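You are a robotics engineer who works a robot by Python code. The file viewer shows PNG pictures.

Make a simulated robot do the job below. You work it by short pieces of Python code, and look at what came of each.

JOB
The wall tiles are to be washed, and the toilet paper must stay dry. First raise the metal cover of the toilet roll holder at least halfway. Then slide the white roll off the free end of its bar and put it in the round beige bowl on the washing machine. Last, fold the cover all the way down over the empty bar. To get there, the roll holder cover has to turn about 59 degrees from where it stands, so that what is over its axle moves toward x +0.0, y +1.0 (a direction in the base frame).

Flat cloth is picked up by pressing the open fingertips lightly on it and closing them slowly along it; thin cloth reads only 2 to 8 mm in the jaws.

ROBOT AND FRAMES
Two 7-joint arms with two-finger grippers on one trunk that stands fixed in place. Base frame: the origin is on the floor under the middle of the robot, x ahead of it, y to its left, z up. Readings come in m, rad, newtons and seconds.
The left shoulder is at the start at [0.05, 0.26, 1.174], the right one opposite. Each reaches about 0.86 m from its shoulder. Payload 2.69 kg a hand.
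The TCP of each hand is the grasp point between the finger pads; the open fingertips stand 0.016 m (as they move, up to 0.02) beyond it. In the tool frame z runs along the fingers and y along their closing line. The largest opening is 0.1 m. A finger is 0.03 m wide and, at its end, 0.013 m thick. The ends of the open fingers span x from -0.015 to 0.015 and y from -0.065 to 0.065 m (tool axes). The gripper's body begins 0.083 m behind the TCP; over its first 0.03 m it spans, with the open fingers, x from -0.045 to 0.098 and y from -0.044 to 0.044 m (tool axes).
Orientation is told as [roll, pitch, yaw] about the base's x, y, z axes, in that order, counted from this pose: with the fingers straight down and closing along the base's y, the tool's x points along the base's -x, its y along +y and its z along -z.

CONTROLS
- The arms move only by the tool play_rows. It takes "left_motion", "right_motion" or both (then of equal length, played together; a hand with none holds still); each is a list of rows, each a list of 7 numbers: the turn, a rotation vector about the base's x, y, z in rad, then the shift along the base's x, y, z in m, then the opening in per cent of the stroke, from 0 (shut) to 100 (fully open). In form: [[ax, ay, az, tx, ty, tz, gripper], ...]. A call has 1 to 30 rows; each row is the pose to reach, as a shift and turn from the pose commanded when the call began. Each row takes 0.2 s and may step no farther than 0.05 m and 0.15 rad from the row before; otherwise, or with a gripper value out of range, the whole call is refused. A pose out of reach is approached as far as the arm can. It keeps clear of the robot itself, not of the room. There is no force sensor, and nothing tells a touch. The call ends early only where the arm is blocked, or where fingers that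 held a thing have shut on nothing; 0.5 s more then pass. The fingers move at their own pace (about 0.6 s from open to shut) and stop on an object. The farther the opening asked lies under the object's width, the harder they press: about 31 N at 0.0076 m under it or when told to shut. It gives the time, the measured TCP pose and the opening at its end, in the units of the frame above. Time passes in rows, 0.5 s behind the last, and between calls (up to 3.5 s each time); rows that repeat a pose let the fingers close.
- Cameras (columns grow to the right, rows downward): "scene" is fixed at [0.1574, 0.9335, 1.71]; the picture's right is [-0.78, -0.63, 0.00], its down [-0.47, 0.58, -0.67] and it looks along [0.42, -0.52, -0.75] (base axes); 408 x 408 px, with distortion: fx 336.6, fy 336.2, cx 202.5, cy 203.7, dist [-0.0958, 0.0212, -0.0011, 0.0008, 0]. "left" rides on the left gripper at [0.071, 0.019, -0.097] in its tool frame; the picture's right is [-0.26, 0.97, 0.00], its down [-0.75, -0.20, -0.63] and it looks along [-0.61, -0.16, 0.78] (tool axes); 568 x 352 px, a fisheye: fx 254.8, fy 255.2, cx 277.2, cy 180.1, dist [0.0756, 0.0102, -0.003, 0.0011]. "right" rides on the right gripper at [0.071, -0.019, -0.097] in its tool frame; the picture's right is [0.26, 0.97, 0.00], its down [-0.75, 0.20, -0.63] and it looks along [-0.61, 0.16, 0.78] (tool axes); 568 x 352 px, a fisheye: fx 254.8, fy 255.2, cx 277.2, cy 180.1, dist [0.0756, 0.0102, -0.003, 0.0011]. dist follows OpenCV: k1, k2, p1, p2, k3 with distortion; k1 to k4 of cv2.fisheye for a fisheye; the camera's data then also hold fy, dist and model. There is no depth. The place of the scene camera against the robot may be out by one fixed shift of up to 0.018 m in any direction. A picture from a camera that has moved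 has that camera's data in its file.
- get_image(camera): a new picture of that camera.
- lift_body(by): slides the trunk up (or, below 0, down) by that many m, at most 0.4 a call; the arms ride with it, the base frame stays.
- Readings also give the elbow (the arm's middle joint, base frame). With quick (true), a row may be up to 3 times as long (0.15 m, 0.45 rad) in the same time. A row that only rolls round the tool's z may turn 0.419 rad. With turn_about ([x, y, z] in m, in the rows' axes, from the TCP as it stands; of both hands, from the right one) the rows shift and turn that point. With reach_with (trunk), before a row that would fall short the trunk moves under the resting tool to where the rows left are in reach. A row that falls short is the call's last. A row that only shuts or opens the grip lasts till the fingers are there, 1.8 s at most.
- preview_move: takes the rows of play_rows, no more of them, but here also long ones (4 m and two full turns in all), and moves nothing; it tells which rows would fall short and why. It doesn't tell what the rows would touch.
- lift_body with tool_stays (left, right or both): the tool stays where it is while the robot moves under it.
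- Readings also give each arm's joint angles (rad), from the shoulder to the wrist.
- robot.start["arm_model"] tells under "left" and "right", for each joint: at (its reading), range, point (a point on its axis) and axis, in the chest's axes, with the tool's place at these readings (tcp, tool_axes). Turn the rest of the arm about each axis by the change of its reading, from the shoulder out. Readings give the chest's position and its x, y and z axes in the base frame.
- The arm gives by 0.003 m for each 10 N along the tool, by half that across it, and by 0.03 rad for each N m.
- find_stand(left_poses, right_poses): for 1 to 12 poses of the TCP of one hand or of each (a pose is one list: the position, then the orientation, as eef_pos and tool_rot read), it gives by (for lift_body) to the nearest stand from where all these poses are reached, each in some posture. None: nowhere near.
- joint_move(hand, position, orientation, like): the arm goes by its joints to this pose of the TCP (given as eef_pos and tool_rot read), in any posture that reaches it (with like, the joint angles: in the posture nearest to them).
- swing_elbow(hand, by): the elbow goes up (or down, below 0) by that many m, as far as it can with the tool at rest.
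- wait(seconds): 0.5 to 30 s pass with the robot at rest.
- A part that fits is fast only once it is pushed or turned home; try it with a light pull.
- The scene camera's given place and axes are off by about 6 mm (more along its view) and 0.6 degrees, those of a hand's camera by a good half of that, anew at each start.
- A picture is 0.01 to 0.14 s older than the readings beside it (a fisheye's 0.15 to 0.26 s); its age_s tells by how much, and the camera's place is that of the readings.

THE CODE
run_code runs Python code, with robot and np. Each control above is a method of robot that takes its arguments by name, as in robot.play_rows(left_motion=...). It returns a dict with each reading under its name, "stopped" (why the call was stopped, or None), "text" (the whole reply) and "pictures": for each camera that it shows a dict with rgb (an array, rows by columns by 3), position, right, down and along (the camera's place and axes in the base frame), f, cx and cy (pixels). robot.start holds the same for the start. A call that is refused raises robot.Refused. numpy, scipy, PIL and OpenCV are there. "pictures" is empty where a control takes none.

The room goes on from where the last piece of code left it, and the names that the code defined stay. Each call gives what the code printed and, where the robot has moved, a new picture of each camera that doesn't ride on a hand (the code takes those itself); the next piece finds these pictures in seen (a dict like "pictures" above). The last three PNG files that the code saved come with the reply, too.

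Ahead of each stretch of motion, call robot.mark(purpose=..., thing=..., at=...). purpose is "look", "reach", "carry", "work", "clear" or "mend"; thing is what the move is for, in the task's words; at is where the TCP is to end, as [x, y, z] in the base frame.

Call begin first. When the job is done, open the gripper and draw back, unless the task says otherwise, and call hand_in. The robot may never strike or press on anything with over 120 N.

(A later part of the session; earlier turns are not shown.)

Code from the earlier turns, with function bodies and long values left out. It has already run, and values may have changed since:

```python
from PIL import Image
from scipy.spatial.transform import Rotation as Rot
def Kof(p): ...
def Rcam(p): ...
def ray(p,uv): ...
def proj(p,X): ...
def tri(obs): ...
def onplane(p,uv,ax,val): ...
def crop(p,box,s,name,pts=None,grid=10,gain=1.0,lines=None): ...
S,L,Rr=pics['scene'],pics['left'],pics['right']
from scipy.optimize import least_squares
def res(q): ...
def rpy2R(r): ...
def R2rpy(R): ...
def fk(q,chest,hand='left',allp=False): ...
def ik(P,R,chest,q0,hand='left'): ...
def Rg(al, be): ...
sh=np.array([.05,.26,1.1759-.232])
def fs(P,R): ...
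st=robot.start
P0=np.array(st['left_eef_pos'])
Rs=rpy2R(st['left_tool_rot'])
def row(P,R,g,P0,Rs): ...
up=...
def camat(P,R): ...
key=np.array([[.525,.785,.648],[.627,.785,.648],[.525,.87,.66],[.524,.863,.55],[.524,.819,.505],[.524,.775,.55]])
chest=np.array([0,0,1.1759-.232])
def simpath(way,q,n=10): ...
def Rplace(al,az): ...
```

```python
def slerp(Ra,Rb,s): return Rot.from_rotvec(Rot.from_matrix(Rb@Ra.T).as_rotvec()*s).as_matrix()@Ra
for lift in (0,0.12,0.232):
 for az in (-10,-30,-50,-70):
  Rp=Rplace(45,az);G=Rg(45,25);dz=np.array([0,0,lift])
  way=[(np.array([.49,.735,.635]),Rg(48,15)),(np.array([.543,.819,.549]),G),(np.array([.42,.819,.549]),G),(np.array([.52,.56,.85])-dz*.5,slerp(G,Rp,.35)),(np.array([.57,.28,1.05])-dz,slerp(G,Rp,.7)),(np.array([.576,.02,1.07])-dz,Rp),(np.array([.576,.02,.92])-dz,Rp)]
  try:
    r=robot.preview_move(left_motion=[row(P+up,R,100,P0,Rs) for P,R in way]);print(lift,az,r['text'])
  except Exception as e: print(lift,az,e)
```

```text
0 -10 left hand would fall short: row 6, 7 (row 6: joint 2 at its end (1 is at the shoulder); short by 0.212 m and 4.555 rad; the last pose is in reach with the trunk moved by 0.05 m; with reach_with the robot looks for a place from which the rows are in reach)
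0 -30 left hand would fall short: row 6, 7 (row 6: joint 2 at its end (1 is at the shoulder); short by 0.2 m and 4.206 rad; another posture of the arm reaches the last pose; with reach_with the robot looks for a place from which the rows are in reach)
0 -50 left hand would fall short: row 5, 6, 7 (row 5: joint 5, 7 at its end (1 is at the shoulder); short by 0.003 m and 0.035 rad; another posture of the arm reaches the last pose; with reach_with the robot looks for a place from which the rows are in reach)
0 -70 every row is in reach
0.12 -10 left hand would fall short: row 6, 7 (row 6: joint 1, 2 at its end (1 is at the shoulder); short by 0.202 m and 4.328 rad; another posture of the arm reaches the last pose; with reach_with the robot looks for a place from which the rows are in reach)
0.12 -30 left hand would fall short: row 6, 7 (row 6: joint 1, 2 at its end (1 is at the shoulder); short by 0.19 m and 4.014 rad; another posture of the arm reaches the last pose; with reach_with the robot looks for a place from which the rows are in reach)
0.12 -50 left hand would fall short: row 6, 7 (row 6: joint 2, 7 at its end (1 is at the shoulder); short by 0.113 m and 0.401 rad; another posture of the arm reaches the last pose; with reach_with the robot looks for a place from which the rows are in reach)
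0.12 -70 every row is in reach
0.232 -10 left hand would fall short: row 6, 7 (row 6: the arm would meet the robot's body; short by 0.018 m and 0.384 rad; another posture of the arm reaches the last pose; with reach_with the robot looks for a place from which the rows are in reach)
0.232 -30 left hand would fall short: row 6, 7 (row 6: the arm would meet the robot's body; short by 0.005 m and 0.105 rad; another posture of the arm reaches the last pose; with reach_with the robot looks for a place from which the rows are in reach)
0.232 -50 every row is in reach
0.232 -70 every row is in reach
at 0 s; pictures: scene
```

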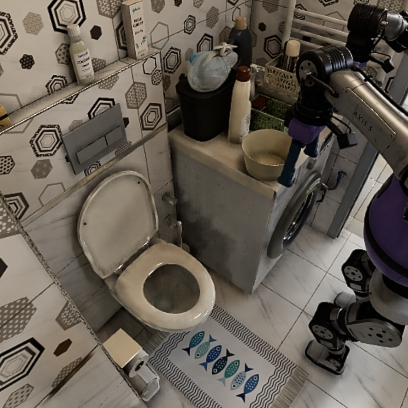

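```python
from scipy.interpolate import CubicSpline, PchipInterpolator
from scipy.spatial.transform import RotationSpline
def path(way,step=0.04,rstep=0.12,ease=True):
    # way: list of (P,R,g); a flowing path through them with gentle start and end
    Ps=np.array([w[0] for w in way],float);Rw=Rot.from_matrix([w[1] for w in way]);gs=[w[2] for w in way]
    d=np.maximum(np.linalg.norm(np.diff(Ps,axis=0),axis=1)/step,(Rw[1:]*Rw[:-1].inv()).magnitude()/rstep)
    t=np.r_[0,np.cumsum(np.maximum(d,1e-3))]
    fp=PchipInterpolator(t,Ps);fr=RotationSpline(t,Rw)
    tt=np.linspace(0,t[-1],600);PP=fp(tt);RR=fr(tt)
    c=np.r_[0,np.cumsum(np.maximum(np.linalg.norm(np.diff(PP,axis=0),axis=1)/step,(RR[1:]*RR[:-1].inv()).magnitude()/rstep))]
    n=int(np.ceil(c[-1]+(1.3 if ease else 0)));w=np.ones(n)
    if ease and n>=3: w[0]=.5;w[-1]=.4;w[-2]=.8
    ts=np.interp(np.cumsum(w)/w.sum()*c[-1],c,tt)
    return [(fp(s),fr(s).as_matrix(),float(np.interp(s,t,gs))) for s in ts]
cmd={}
def rows_of(ps): return [row(P,R,g,cmd['P'],cmd['R']) for P,R,g in ps]
def play(ps):
    global last
    last=robot.play_rows(left_motion=rows_of(ps))
    cmd['P'],cmd['R'],cmd['g']=np.array(ps[-1][0]),ps[-1][1],ps[-1][2]
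    print(last['text']);print('stopped',last['stopped'],'err',np.array(last['left_eef_pos'])-cmd['P'],Rot.from_matrix(rpy2R(last['left_tool_rot'])@cmd['R'].T).as_rotvec())
    return last
def cur(): return (cmd['P'],cmd['R'],cmd['g'])
def shot(c,name=None,gain=1.2):
    p=robot.get_image(camera=c)['pictures'][c]
    if name:
        im=Image.fromarray(np.clip(p['rgb']*gain,0,255).astype(np.uint8));im.resize((im.width*2,im.height*2),Image.LANCZOS).save(name)
    return p
A=np.array([.48,.73,.635])
robot.mark(purpose='reach',thing='metal cover of the toilet roll holder',at=[float(v) for v in A])
r=robot.lift_body(by=-0.232);print(r['text'])
cmd.update(P=np.array(r['left_eef_pos']),R=rpy2R(r['left_tool_rot']),g=100)
ps=path([cur(),(A,Rg(50,15),0)],step=.045,rstep=.13)
pv=robot.preview_move(left_motion=rows_of(ps));print(len(ps),pv['text'])
if 'every row' in pv['text']:
    play(ps)
    L1=shot('left','left.png')
```

```text
clock: 3.5
left_eef_pos: [0.329, 0.4075, 1.0283]
left_tool_rot: [0.0, 0.002, 0.002]
left_gripper_width: 0.0999
left_joint angles: [0.157, 2.257, 0.29, 1.826, 2.363, -1.77, 0.389]
left_elbow: [0.036, 0.5129, 1.1552]
right_eef_pos: [0.3728, 0.0546, 1.0069]
right_tool_rot: [0.002, -0.001, -0.001]
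right_gripper_width: 0.0998
right_joint angles: [2.089, 0.023, -1.347, 1.395, -1.08, 1.861, -1.637]
right_elbow: [0.3345, -0.2496, 1.1072]
trunk travel left (down, up): [0.0, 0.322]
chest position: [0.0, 0.0002, 0.9429]
chest axes: [[1.0, 0.0, -0.0001], [0.0, 1.0, 0.0], [0.0001, 0.0, 1.0]]
14 every row is in reach
clock: 6.7
left_eef_pos: [0.4804, 0.7299, 0.6353]
left_tool_rot: [1.368, -0.165, -0.68]
left_gripper_width: 0.0
left_joint angles: [0.031, 1.271, -0.527, 1.461, -0.433, -0.895, 0.656]
left_elbow: [0.0719, 0.573, 0.8334]
right_eef_pos: [0.3728, 0.0544, 1.0066]
right_tool_rot: [0.002, -0.001, -0.001]
right_gripper_width: 0.0998
right_joint angles: [2.089, 0.023, -1.347, 1.393, -1.08, 1.861, -1.637]
right_elbow: [0.3345, -0.2496, 1.1072]
left joints allow a turn about the tool's z of: [3.84, -6.283]
trunk travel left (down, up): [0.0, 0.322]
chest position: [0.0001, 0.0, 0.9425]
chest axes: [[1.0, 0.0, 0.0001], [0.0, 1.0, 0.0002], [-0.0001, -0.0002, 1.0]]
stopped None err [ 0.0004 -0.0001  0.0003] [0.0011 0.0019 0.0011]
at 7 s; pictures: scene, left.png
```

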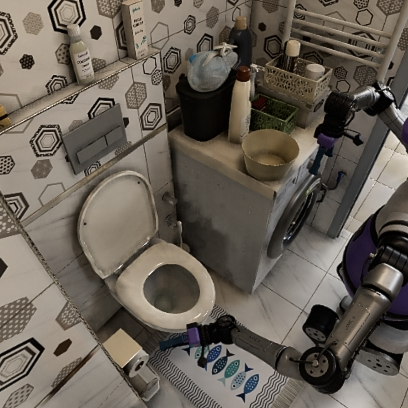

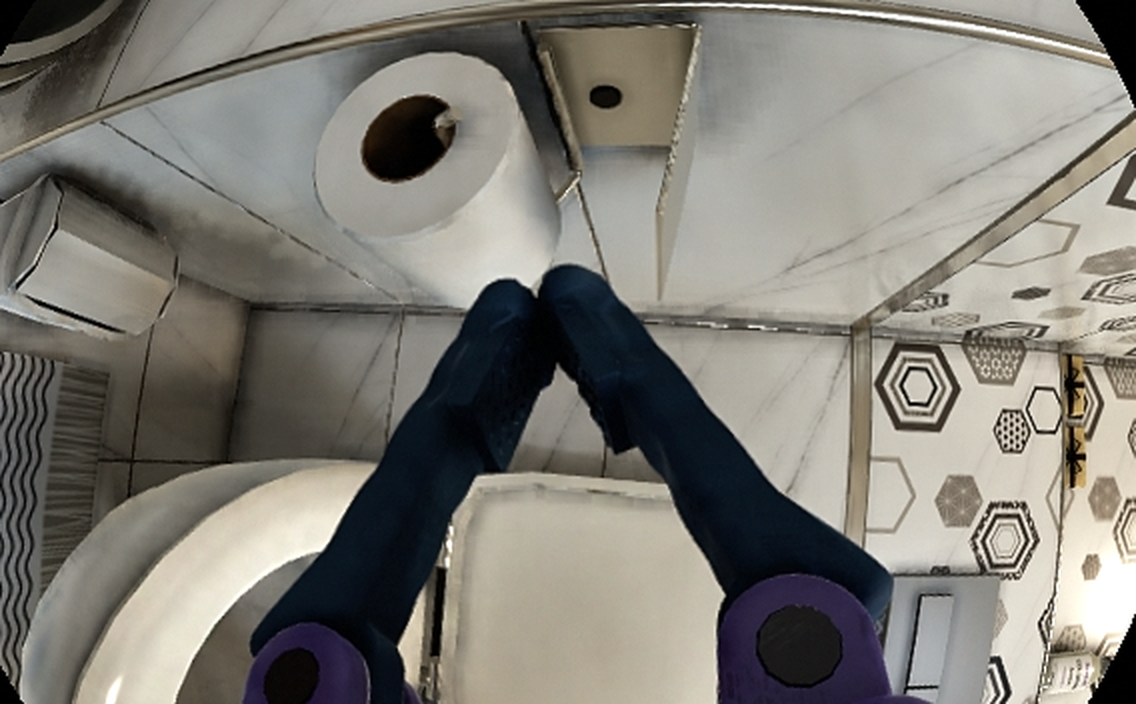

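```python
crop(L1,(145,10,305,160),7,'a.png',gain=1.3)
crop(L1,(250,0,370,160),7,'b.png',gain=1.3)
crop(L1,(175,38,245,98),14,'c.png',gain=2.0)
print({k:v for k,v in L1.items() if k!='rgb'})
```

```text
{'position': array([0.364 , 0.7069, 0.6614]), 'right': array([0.1989, 0.0913, 0.9757]), 'down': array([ 0.1712, -0.9836,  0.0572]), 'along': array([ 0.9649,  0.1557, -0.2112]), 'f': 254.8, 'cx': 277.2, 'cy': 180.1, 'fy': 255.2, 'dist': array([ 0.0756,  0.0102, -0.003 ,  0.0011]), 'model': 'fisheye', 'age_s': 0.174}
at 7 s; pictures: a.png, b.png, c.png
```

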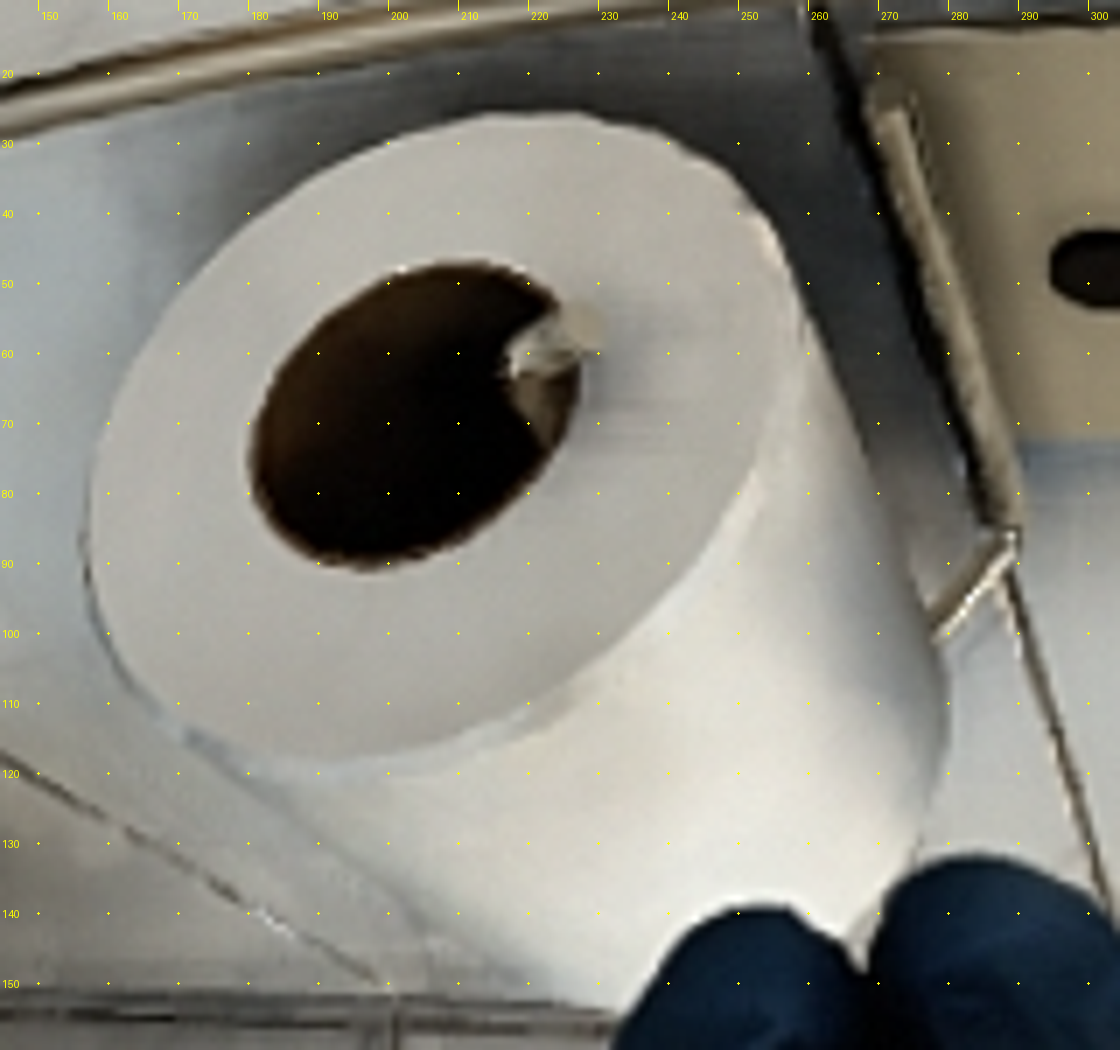

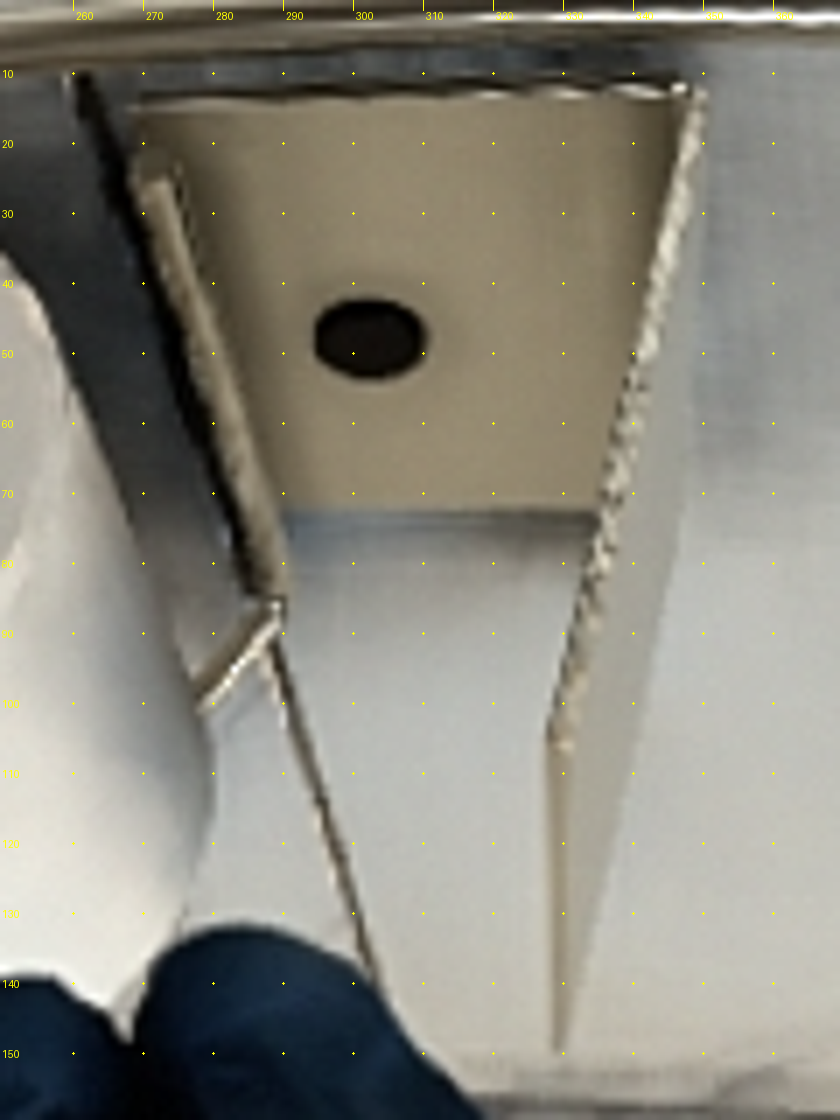

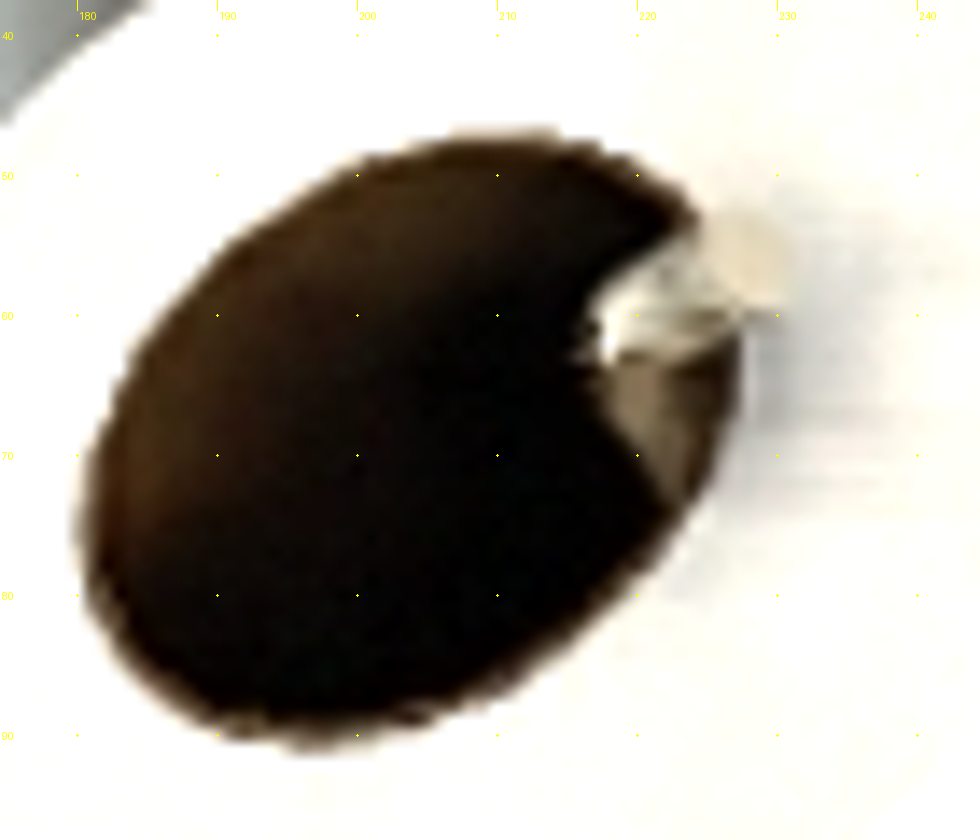

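```python
for n,o in dict(fn=[(142,348),(419.5,73),(461.5,148),(330,106)],ff=[(120,327.5),(418.5,104.5),(446,169),(329.5,150)],hn=[(121.5,368),(446.5,71.3),(476,156),(349.5,12.5)],hole=[(139,365.5),(415,62.7),(454,136),(203,68.5)]).items():
    print(n,tri(list(zip([S,L,Rr,L1],o))), tri([(L,o[1]),(L1,o[3])]), tri([(S,o[0]),(L1,o[3])])[0])
outer=[(157,85),(159.5,70),(168,53.5),(180,41),(195,31.5),(210,26.7),(225,25.7),(238,29),(250,36.5),(256.5,47),(259,60),(253,80),(240,97),(222,111),(205,117),(190,118),(175,115),(163,105),(158.5,96)]
inner=[(180,75),(183,63),(190,55),(200,49),(211,46.7),(220,49),(227.5,63),(225,71),(218,80),(210,86.5),(197,91),(188,89),(182,83)]
def fitc(p,pts,x):
    X=np.array([onplane(p,uv,0,x) for uv in pts])
    f=least_squares(lambda q:np.hypot(X[:,1]-q[0],X[:,2]-q[1])-q[2],[.82,.55,.04]);return f.x,np.abs(f.fun).max()
for x in (.52,.524,.528,.532):
    print(x,fitc(L1,outer,x),fitc(L1,inner,x))
    print('  tip',onplane(L1,(227.5,56),0,x-.006),onplane(L1,(220,61),0,x-.004),'cover',onplane(L1,(329.5,106),0,x),onplane(L1,(348,12.5),0,x))
```

```text
fn (array([0.523 , 0.7837, 0.6547]), [array([-0.6, -1.4]), array([-0.3, -1.1]), array([1.3, 0.4]), array([-5.2,  1.8])]) (array([0.5251, 0.7846, 0.6577]), [array([ 0.5, -0.2]), array([-0.6,  2. ])]) [0.5183 0.7847 0.6578]
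ff (array([0.6243, 0.7826, 0.6538]), [array([-0.3, -1.4]), array([-0.2, -1.5]), array([1.1, 0.9]), array([-3.5,  1.2])]) (array([0.6278, 0.7837, 0.6569]), [array([ 0.5, -0.1]), array([-0.5,  1.3])]) [0.6192 0.7841 0.6572]
hn (array([0.5243, 0.8666, 0.6674]), [array([-0.8, -1.9]), array([-0.6, -1.4]), array([2.4, 0.3]), array([-6.7,  5. ])]) (array([0.525 , 0.8685, 0.6722]), [array([ 0.8, -0.8]), array([-0.7,  4. ])]) [0.5181 0.868  0.6721]
hole (array([0.5231, 0.8187, 0.5534]), [array([-0.7, -0.7]), array([-0.4, -1.1]), array([0.9, 0.8]), array([-3.5,  2.8])]) (array([0.5264, 0.8215, 0.5539]), [array([ 0.5, -0.2]), array([-0.4,  2. ])]) [0.5187 0.8188 0.5585]
0.52 (array([0.8194, 0.5588, 0.045 ]), np.float64(0.0011546548846157606)) (array([0.8198, 0.5576, 0.0212]), np.float64(0.0006317762132271379))
  tip [0.514  0.8241 0.5812] [0.516  0.8215 0.5745] cover [0.52   0.7837 0.6579] [0.52   0.868  0.6714]
0.524 (array([0.8223, 0.5561, 0.0462]), np.float64(0.0011842614088977896)) (array([0.8227, 0.5549, 0.0217]), np.float64(0.0006479754815086683))
  tip [0.518  0.8272 0.579 ] [0.52   0.8245 0.5722] cover [0.524  0.7856 0.6578] [0.524  0.8721 0.6716]
0.528 (array([0.8252, 0.5535, 0.0473]), np.float64(0.0012138679351787127)) (array([0.8256, 0.5523, 0.0223]), np.float64(0.0006641749679438466))
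  tip [0.522  0.8303 0.5769] [0.524  0.8276 0.5699] cover [0.528  0.7876 0.6577] [0.528  0.8762 0.6719]
0.532 (array([0.8281, 0.5509, 0.0485]), np.float64(0.0012434744528179234)) (array([0.8285, 0.5496, 0.0228]), np.float64(0.0006803743496370737))
  tip [0.526  0.8335 0.5747] [0.528  0.8306 0.5676] cover [0.532  0.7896 0.6576] [0.532  0.8803 0.6722]
at 7 s; pictures: none, as the robot has not moved
```

```python
H=np.array([.868,.671])
def under(th,rad,be,x=.552):
    t,b=np.radians([th,be]);e=np.array([-np.cos(t),np.sin(t)]);n=np.array([np.sin(t),np.cos(t)])
    u=np.array([np.cos(b),-np.sin(b)]);v=np.array([np.sin(b),np.cos(b)])
    return np.r_[x,H+rad*e-.0015*n-(.016*u+.010*v)]
ps=path([cur(),(np.array([.552,.789,.629]),Rg(50,15),0)],step=.03)
arc=[(under(th,.064,15),Rg(50,15),0) for th in (-14,-4,6,16,26,36,45,53,59,62)]
ps+=arc
print(np.array([p[0] for p in ps]))
pv=robot.preview_move(left_motion=rows_of(ps));print(len(ps),pv['text'])
if 'every row' in pv['text']:
    robot.mark(purpose='work',thing='metal cover of the toilet roll holder',at=[float(v) for v in ps[-1][0]])
    play(ps)
    L2=shot('left','left.png');S2=shot('scene');crop(S2,(85,295,195,405),9,'a.png',gain=1.3)
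    T2=(np.array(last['left_eef_pos']),rpy2R(last['left_tool_rot']))
```

```text
[[0.4897 0.738  0.6342]
 [0.5092 0.7539 0.6326]
 [0.5286 0.7699 0.6309]
 [0.5442 0.7826 0.6296]
 [0.552  0.789  0.629 ]
 [0.552  0.7882 0.6485]
 [0.552  0.7862 0.6595]
 [0.552  0.7862 0.6707]
 [0.552  0.788  0.6817]
 [0.552  0.7918 0.6922]
 [0.552  0.7973 0.7019]
 [0.552  0.8036 0.7097]
 [0.552  0.8102 0.7157]
 [0.552  0.8157 0.7196]
 [0.552  0.8186 0.7213]]
15 every row is in reach
clock: 10.2
left_eef_pos: [0.5512, 0.8185, 0.7218]
left_tool_rot: [1.368, -0.165, -0.68]
left_gripper_width: 0.0
left_joint angles: [0.468, 1.194, -0.555, 1.08, -0.218, -0.569, 0.234]
left_elbow: [0.1252, 0.5671, 0.83]
right_eef_pos: [0.3728, 0.0545, 1.0065]
right_tool_rot: [0.002, -0.001, -0.001]
right_gripper_width: 0.0998
right_joint angles: [2.089, 0.023, -1.347, 1.393, -1.08, 1.861, -1.637]
right_elbow: [0.3345, -0.2496, 1.1072]
left joints allow a turn about the tool's z of: [3.665, -6.283]
trunk travel left (down, up): [0.0, 0.322]
chest position: [0.0002, 0.0001, 0.9425]
chest axes: [[1.0, 0.0, 0.0001], [0.0, 1.0, 0.0], [-0.0001, 0.0, 1.0]]
stopped None err [-0.0008 -0.0001  0.0005] [0.0011 0.0019 0.0011]
at 10 s; pictures: scene, left.png, a.png
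```

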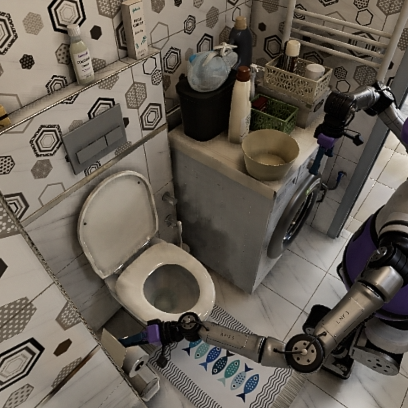

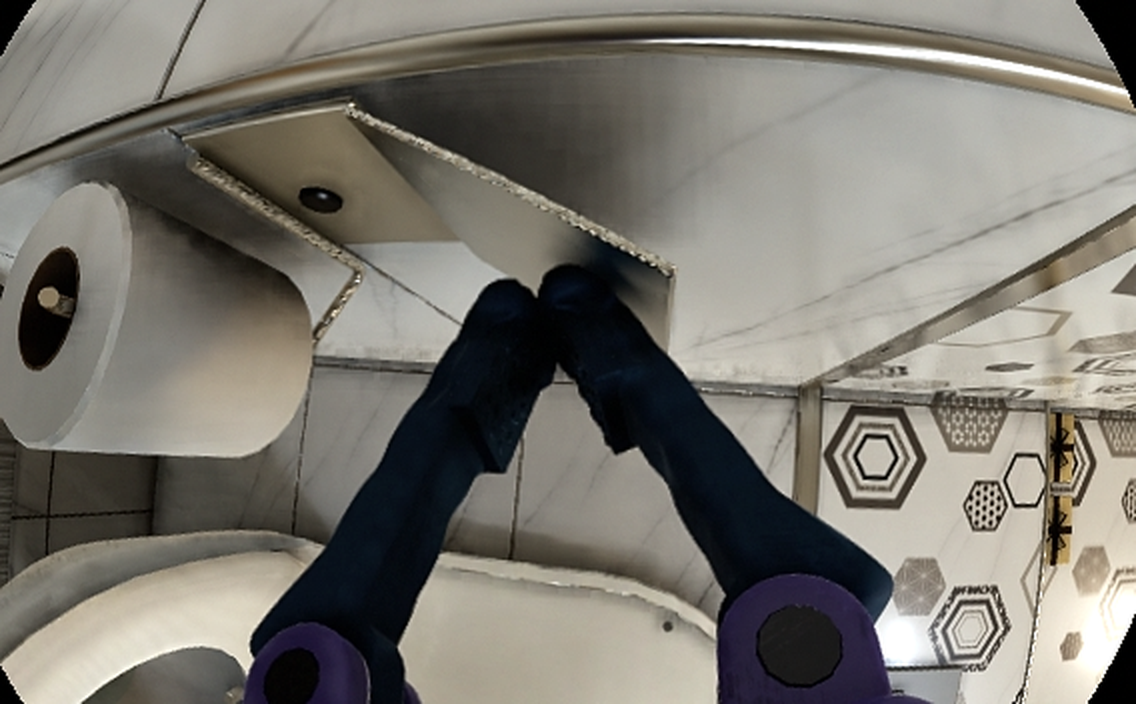

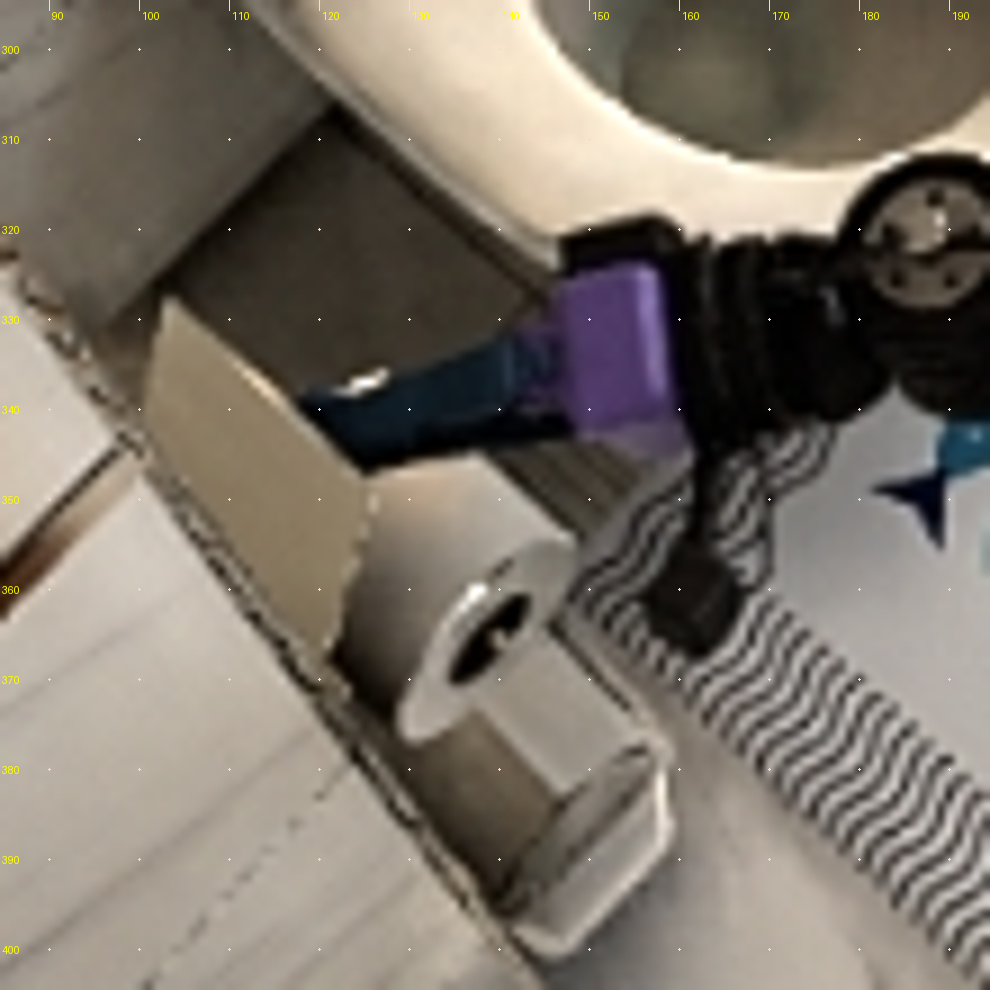

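```python
crop(L2,(0,80,165,240),7,'a.png',gain=1.3)
crop(L2,(80,35,350,160),5,'b.png',gain=1.3)
crop(L2,(0,118,60,190),14,'c.png',gain=1.6)
```

```text
at 10 s; pictures: a.png, b.png, c.png
```

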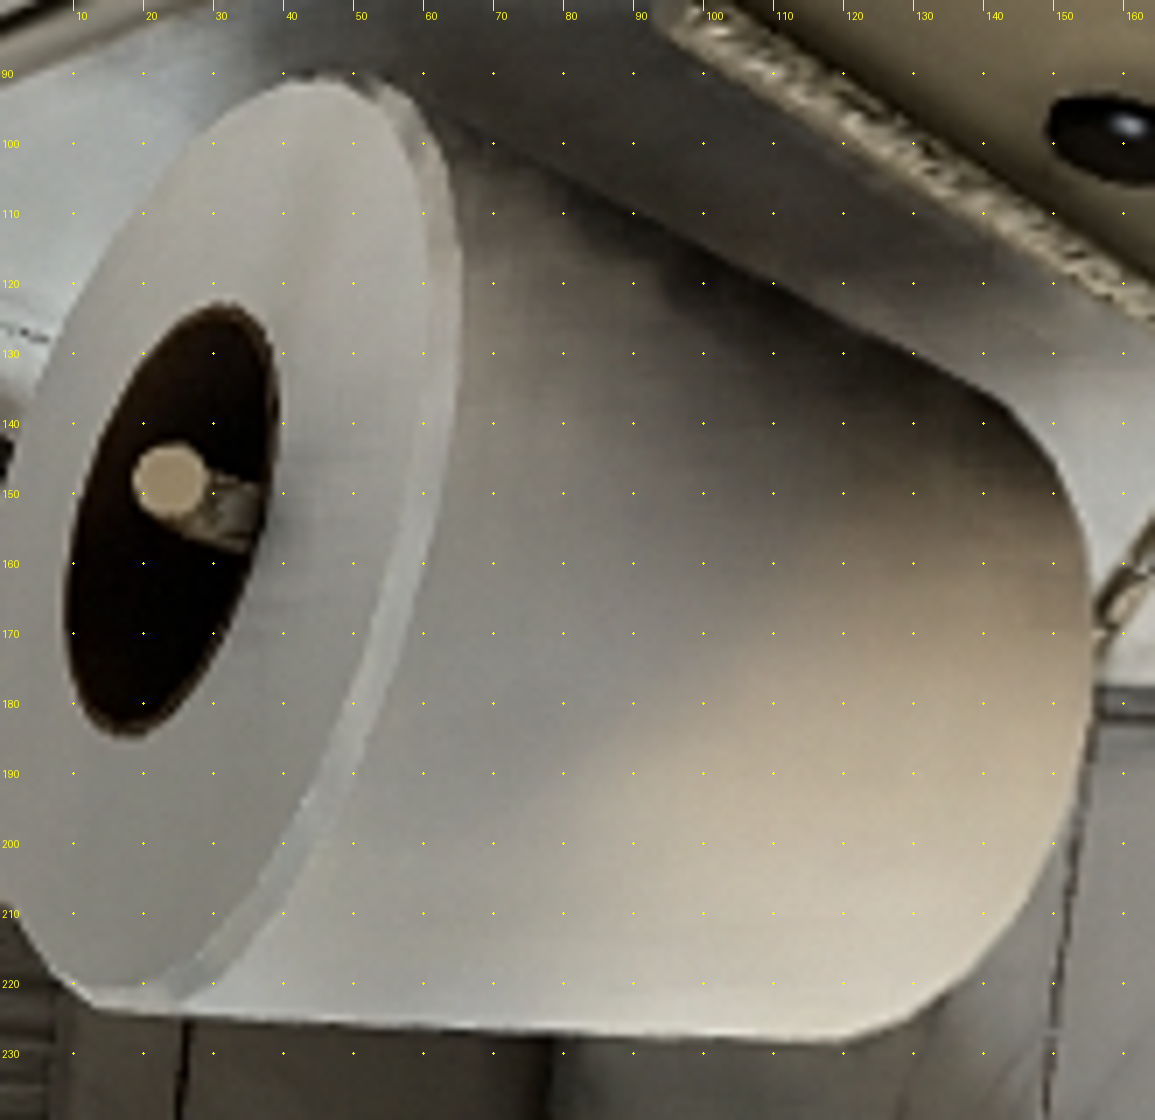

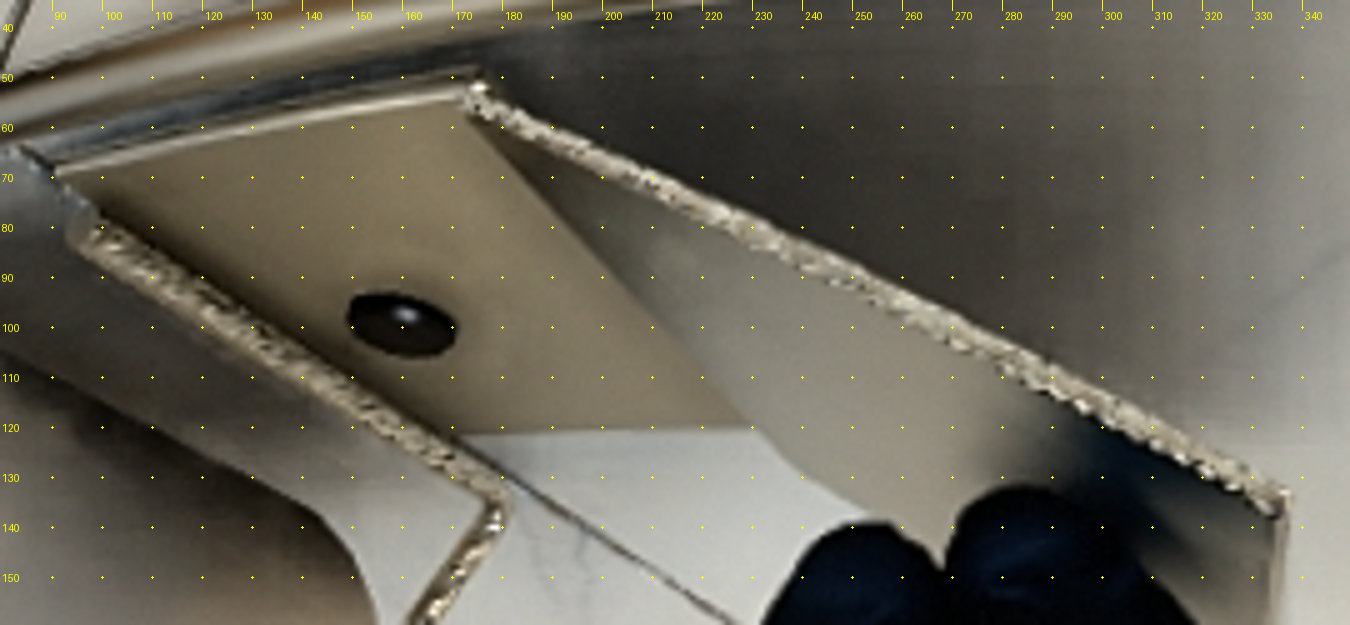

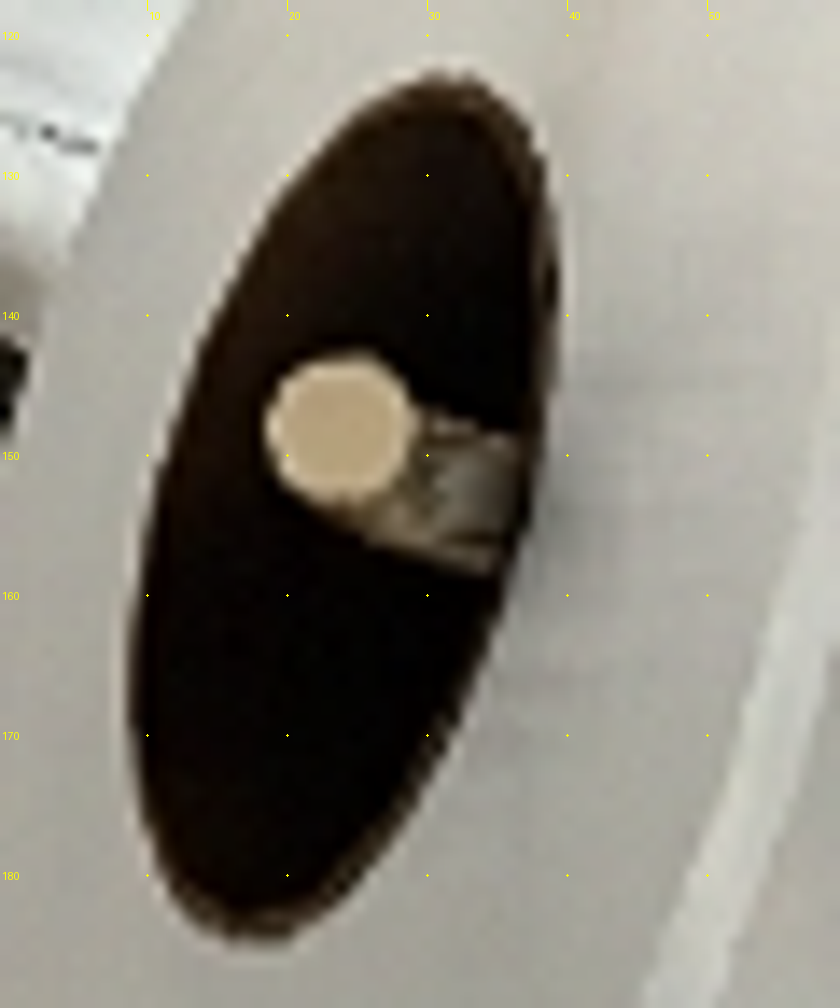

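```python
corr=dict(tip=[(227.5,56),(23.7,148)],screw=[(302.5,48),(160,99.5)],hinge=[(348.5,12.5),(174,53.5)],plate=[(268.5,14.5),(90.5,69.5)],bend=[(288.5,85),(179,135)])
for n,(a,b) in corr.items(): print(n,tri([(L1,a),(L2,b)]))
inner2=[(31,122.6),(36,125),(39,133),(39,146),(36,161),(31.5,172),(25,181.5),(18,185),(12,181.5),(8.7,170),(9.5,156),(14,141.5),(20,130.5),(26,124.5)]
outer2=[(45,91),(53,94),(58,103),(60.5,118),(59.5,138),(56,160),(50,178),(42,196),(34,209),(22,220),(14,221),(6,129),(20,107),(33,94.5)]
def res(q):
    out=[]
    for p,pts,r in [(L1,inner,q[3]),(L2,inner2,q[3]),(L2,outer2,q[4])]:
        for uv in pts:
            X=onplane(p,uv,0,q[0]);out.append(np.hypot(X[1]-q[1],X[2]-q[2])-r)
    return out
f=least_squares(res,[.524,.82,.555,.02,.045]);print(f.x,np.abs(f.fun).max());C=f.x
def dline(p,uv,c):
    d=ray(p,uv)[1:];d/=np.linalg.norm(d);v=c-p['position'][1:];return d[0]*v[1]-d[1]*v[0]
print([dline(L2,uv,C[1:3]) for uv in [(30,224.5),(70,226.3),(115,228.3),(100,115),(135,133)]],[dline(L1,uv,C[1:3]) for uv in [(268,75),(277,100),(185,125),(205,140)]])
hx=tri([(L1,corr['hinge'][0]),(L2,corr['hinge'][1])])[0]
e2=onplane(L2,(336,135.5),0,hx[0]);e1=onplane(L1,(329.5,106),0,hx[0])
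for e in (e1,e2): print(e,np.linalg.norm(e-hx),np.degrees(np.arctan2(e[2]-hx[2],hx[1]-e[1])))
a=np.linspace(0,2*np.pi,60)
circ=lambda x,c,r:np.c_[np.full(60,x),c[0]+r*np.cos(a),c[1]+r*np.sin(a)]
crop(L2,(0,80,165,240),6,'a.png',gain=1.3,lines=[proj(L2,circ(C[0]+.002,C[1:3],.0465)),proj(L2,circ(C[0]+.095,C[1:3],.0465))])
P,R=T2
pts=[proj(L2,P+R@np.array(v)) for v in [(0,0,0),(0,0,.02),(.015,0,0),(-.015,0,0),(.015,0,.02),(.015,.013,.02),(.015,-.013,.02),(-.015,0,.02)]]
crop(L2,(210,110,340,250),7,'b.png',gain=3,pts=pts);print(np.array(pts))
```

```text
tip (array([0.5054, 0.8168, 0.586 ]), [array([0.2, 0.6]), array([-0.4, -0.7])])
screw (array([0.5675, 0.8694, 0.6299]), [array([0.1, 0.4]), array([-0.3, -0.6])])
hinge (array([0.5216, 0.8691, 0.6719]), [array([0.1, 0.4]), array([-0.2, -0.7])])
plate (array([0.5224, 0.8713, 0.6064]), [array([0.1, 0.6]), array([-0.4, -0.8])])
bend (array([0.6311, 0.8652, 0.6062]), [array([0.2, 0.4]), array([-0.3, -0.5])])
[0.5174 0.8169 0.5597 0.0212 0.0446] 0.0021489241939759846
[np.float64(0.045745184312735665), np.float64(0.045600780788970285), np.float64(0.046009610361512375), np.float64(-0.04487436319184597), np.float64(-0.04449023136978372)] [np.float64(-0.044901245768796304), np.float64(-0.04323713124965079), np.float64(0.044243959177906377), np.float64(0.045071762828517)]
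[0.5216 0.7844 0.6579] 0.08578722040585168 -9.417218847018543
[0.5216 0.8264 0.749 ] 0.08813506986411968 61.025552211978706
[[275.9771 170.7758]
 [276.1479 148.5083]
 [267.2108 144.5691]
 [283.5584 193.4675]
 [268.5196 124.3135]
 [293.4723 118.422 ]
 [244.3679 130.3005]
 [282.9097 170.0752]]
at 10 s; pictures: a.png, b.png
```

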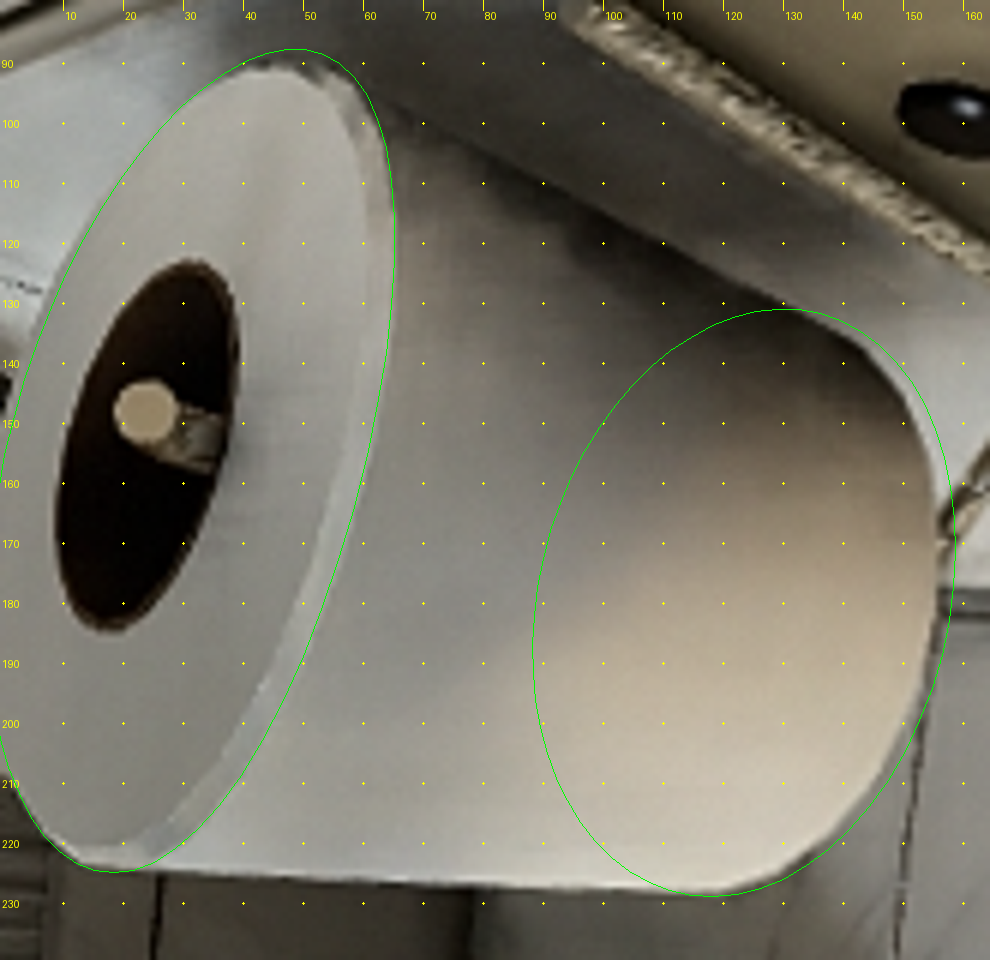

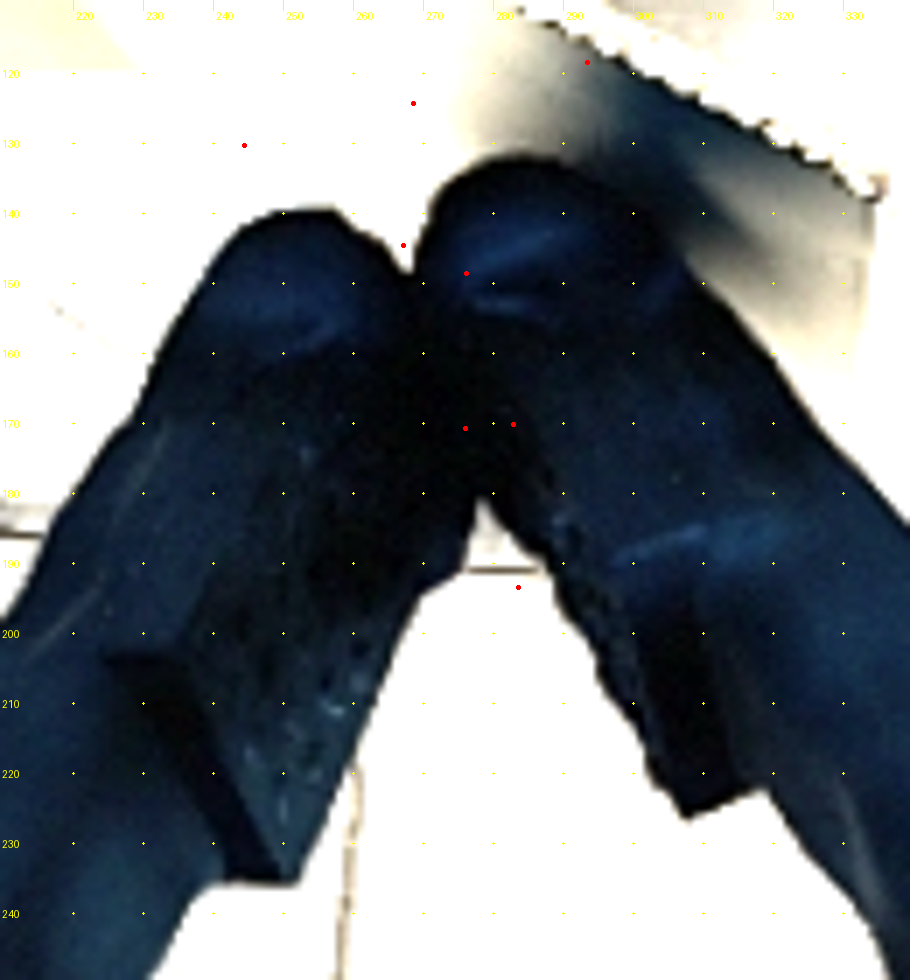

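```python
G=Rg(42,16);PG=np.array([.541,.817,.5597]);PRE=PG-.072*G[:,2]
ps=path([cur(),(np.array([.505,.778,.695]),slerp(cmd['R'],G,.4),15),(PRE,G,100)],step=.035)
ps=[(P,R,g) for P,R,g in ps]
print(np.array([np.r_[p[0],p[2]] for p in ps]))
pv=robot.preview_move(left_motion=rows_of(ps+[(PG,G,100)]));print(len(ps),pv['text'])
if 'every row' in pv['text']:
    robot.mark(purpose='reach',thing='white roll',at=[float(v) for v in PG])
    play(ps)
    L3=shot('left','left.png');T3=(np.array(last['left_eef_pos']),rpy2R(last['left_tool_rot']))
    crop(L3,(130,0,430,220),4,'a.png',gain=1.3,grid=20,lines=[proj(L3,circ(C[0],C[1:3],.0446)),proj(L3,circ(C[0],C[1:3],.0212))])
    S3=shot('scene');crop(S3,(85,295,195,405),8,'b.png',gain=1.3)
```

```text
[[  0.5396   0.8075   0.7181   3.0868]
 [  0.5158   0.7862   0.7067   9.8014]
 [  0.4995   0.7755   0.6804  30.9006]
 [  0.4924   0.7726   0.6474  57.1791]
 [  0.4888   0.7712   0.6137  78.2535]
 [  0.4876   0.7707   0.5866  93.0682]
 [  0.4875   0.7707   0.573  100.    ]]
7 every row is in reach
clock: 12.0
left_eef_pos: [0.4855, 0.7698, 0.5734]
left_tool_rot: [1.38, -0.201, -0.818]
left_gripper_width: 0.1
left_joint angles: [0.086, 1.101, -0.515, 1.084, -0.902, -0.559, 1.004]
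left_elbow: [0.0792, 0.5522, 0.7863]
right_eef_pos: [0.3728, 0.0545, 1.0065]
right_tool_rot: [0.002, -0.001, -0.001]
right_gripper_width: 0.0998
right_joint angles: [2.089, 0.023, -1.347, 1.395, -1.08, 1.861, -1.637]
right_elbow: [0.3345, -0.2496, 1.1072]
left joints allow a turn about the tool's z of: [4.363, -6.283]
trunk travel left (down, up): [0.0, 0.322]
chest position: [0.0002, 0.0001, 0.9429]
chest axes: [[1.0, 0.0, 0.0], [0.0, 1.0, -0.0001], [0.0, 0.0001, 1.0]]
stopped None err [-0.002  -0.0009  0.0004] [ 0.003   0.0045 -0.0002]
at 12 s; pictures: scene, left.png, a.png, b.png
```

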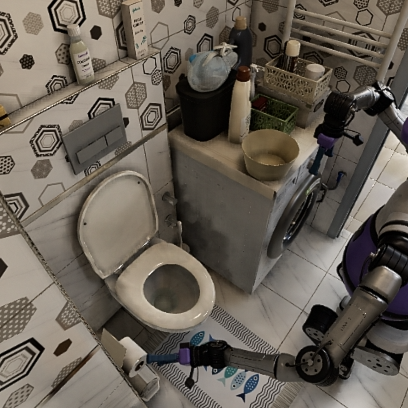

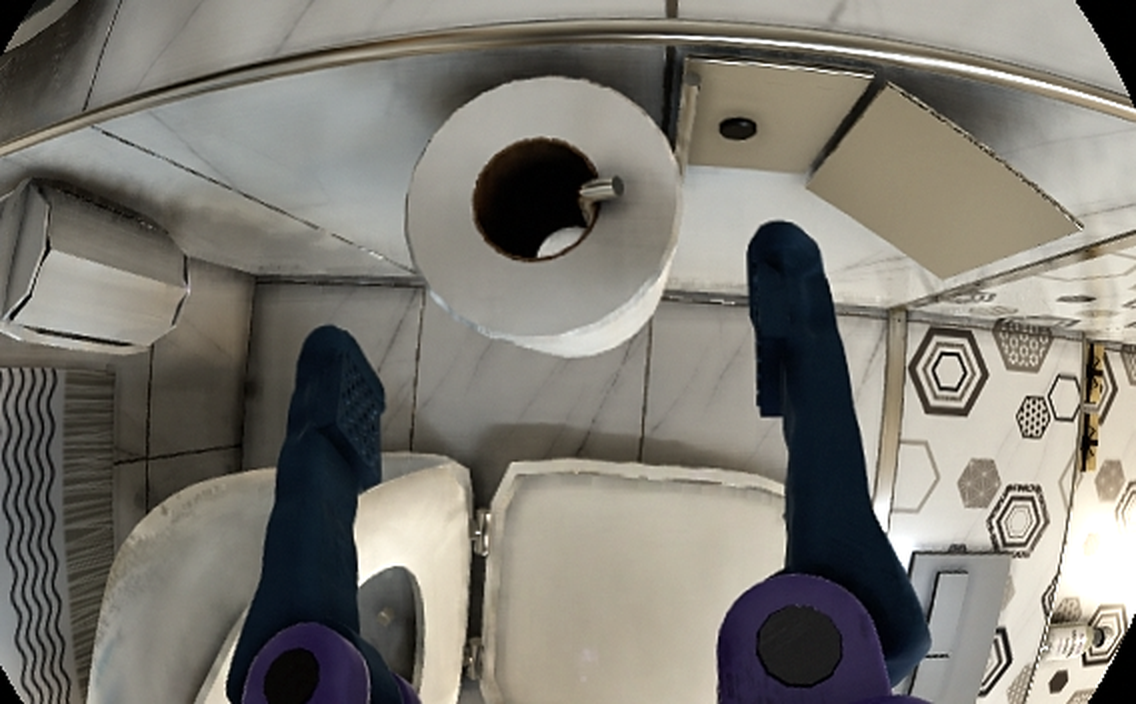

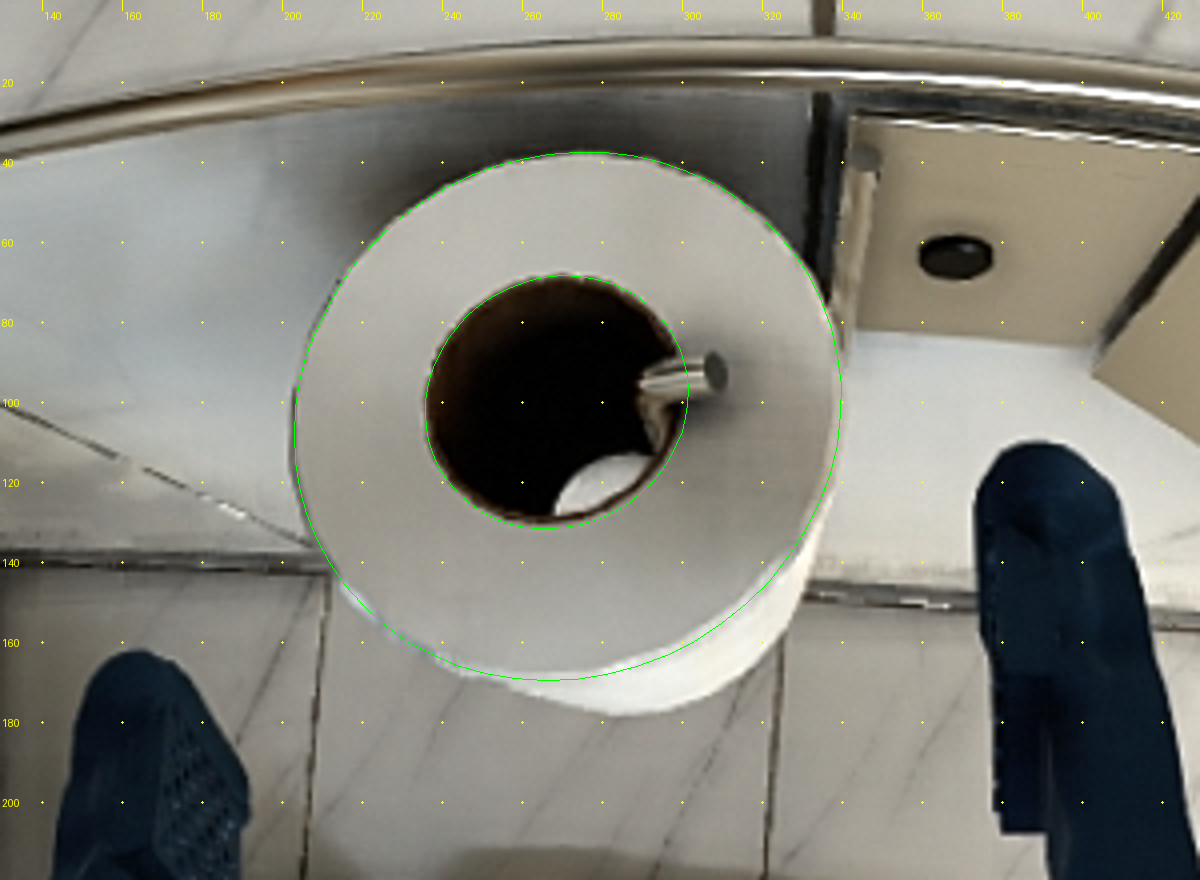

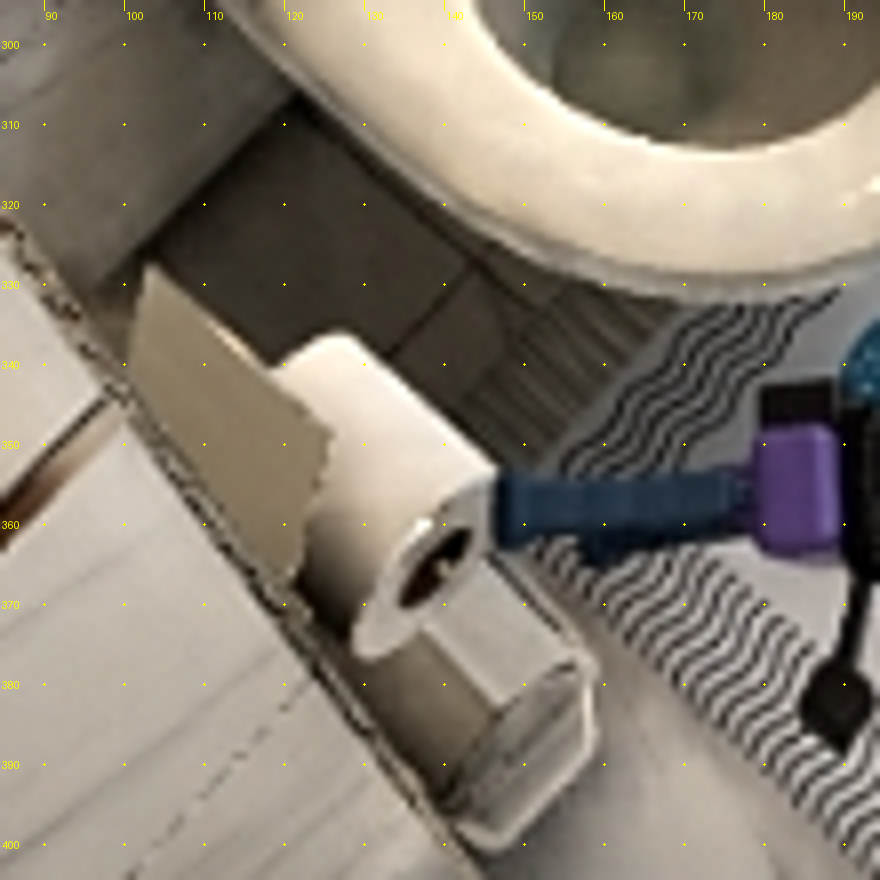

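```python
P,R=T3
def boxlines(p,P,R,xs,ys,zs):
    out=[]
    for y in ys:
        out.append(proj(p,[P+R@np.array([x,y,z]) for x,z in [(xs[0],zs[0]),(xs[0],zs[1]),(xs[1],zs[1]),(xs[1],zs[0]),(xs[0],zs[0])]]))
    for x in xs:
        for z in zs: out.append(proj(p,[P+R@np.array([x,y,z]) for y in ys]))
    return out
ln=boxlines(L3,P,R,(-.015,.015),(.05,.065),(-.02,.016))+boxlines(L3,P,R,(-.015,.015),(-.05,-.065),(-.02,.016))
crop(L3,(120,90,440,270),4,'a.png',gain=2.2,grid=20,lines=ln)
print(tri([(L1,(227.5,56)),(L2,(23.7,148)),(L3,(308.3,92.5))]))
print(tri([(L2,(336,135.5)),(L3,(541,114))]))
```

```text
(array([0.5055, 0.8169, 0.5858]), [array([0.1, 0.6]), array([-0.3, -0.9]), array([0.1, 0.2])])
(array([0.5178, 0.825 , 0.749 ]), [array([-0. ,  0.1]), array([-0. , -0.1])])
at 12 s; pictures: a.png
```

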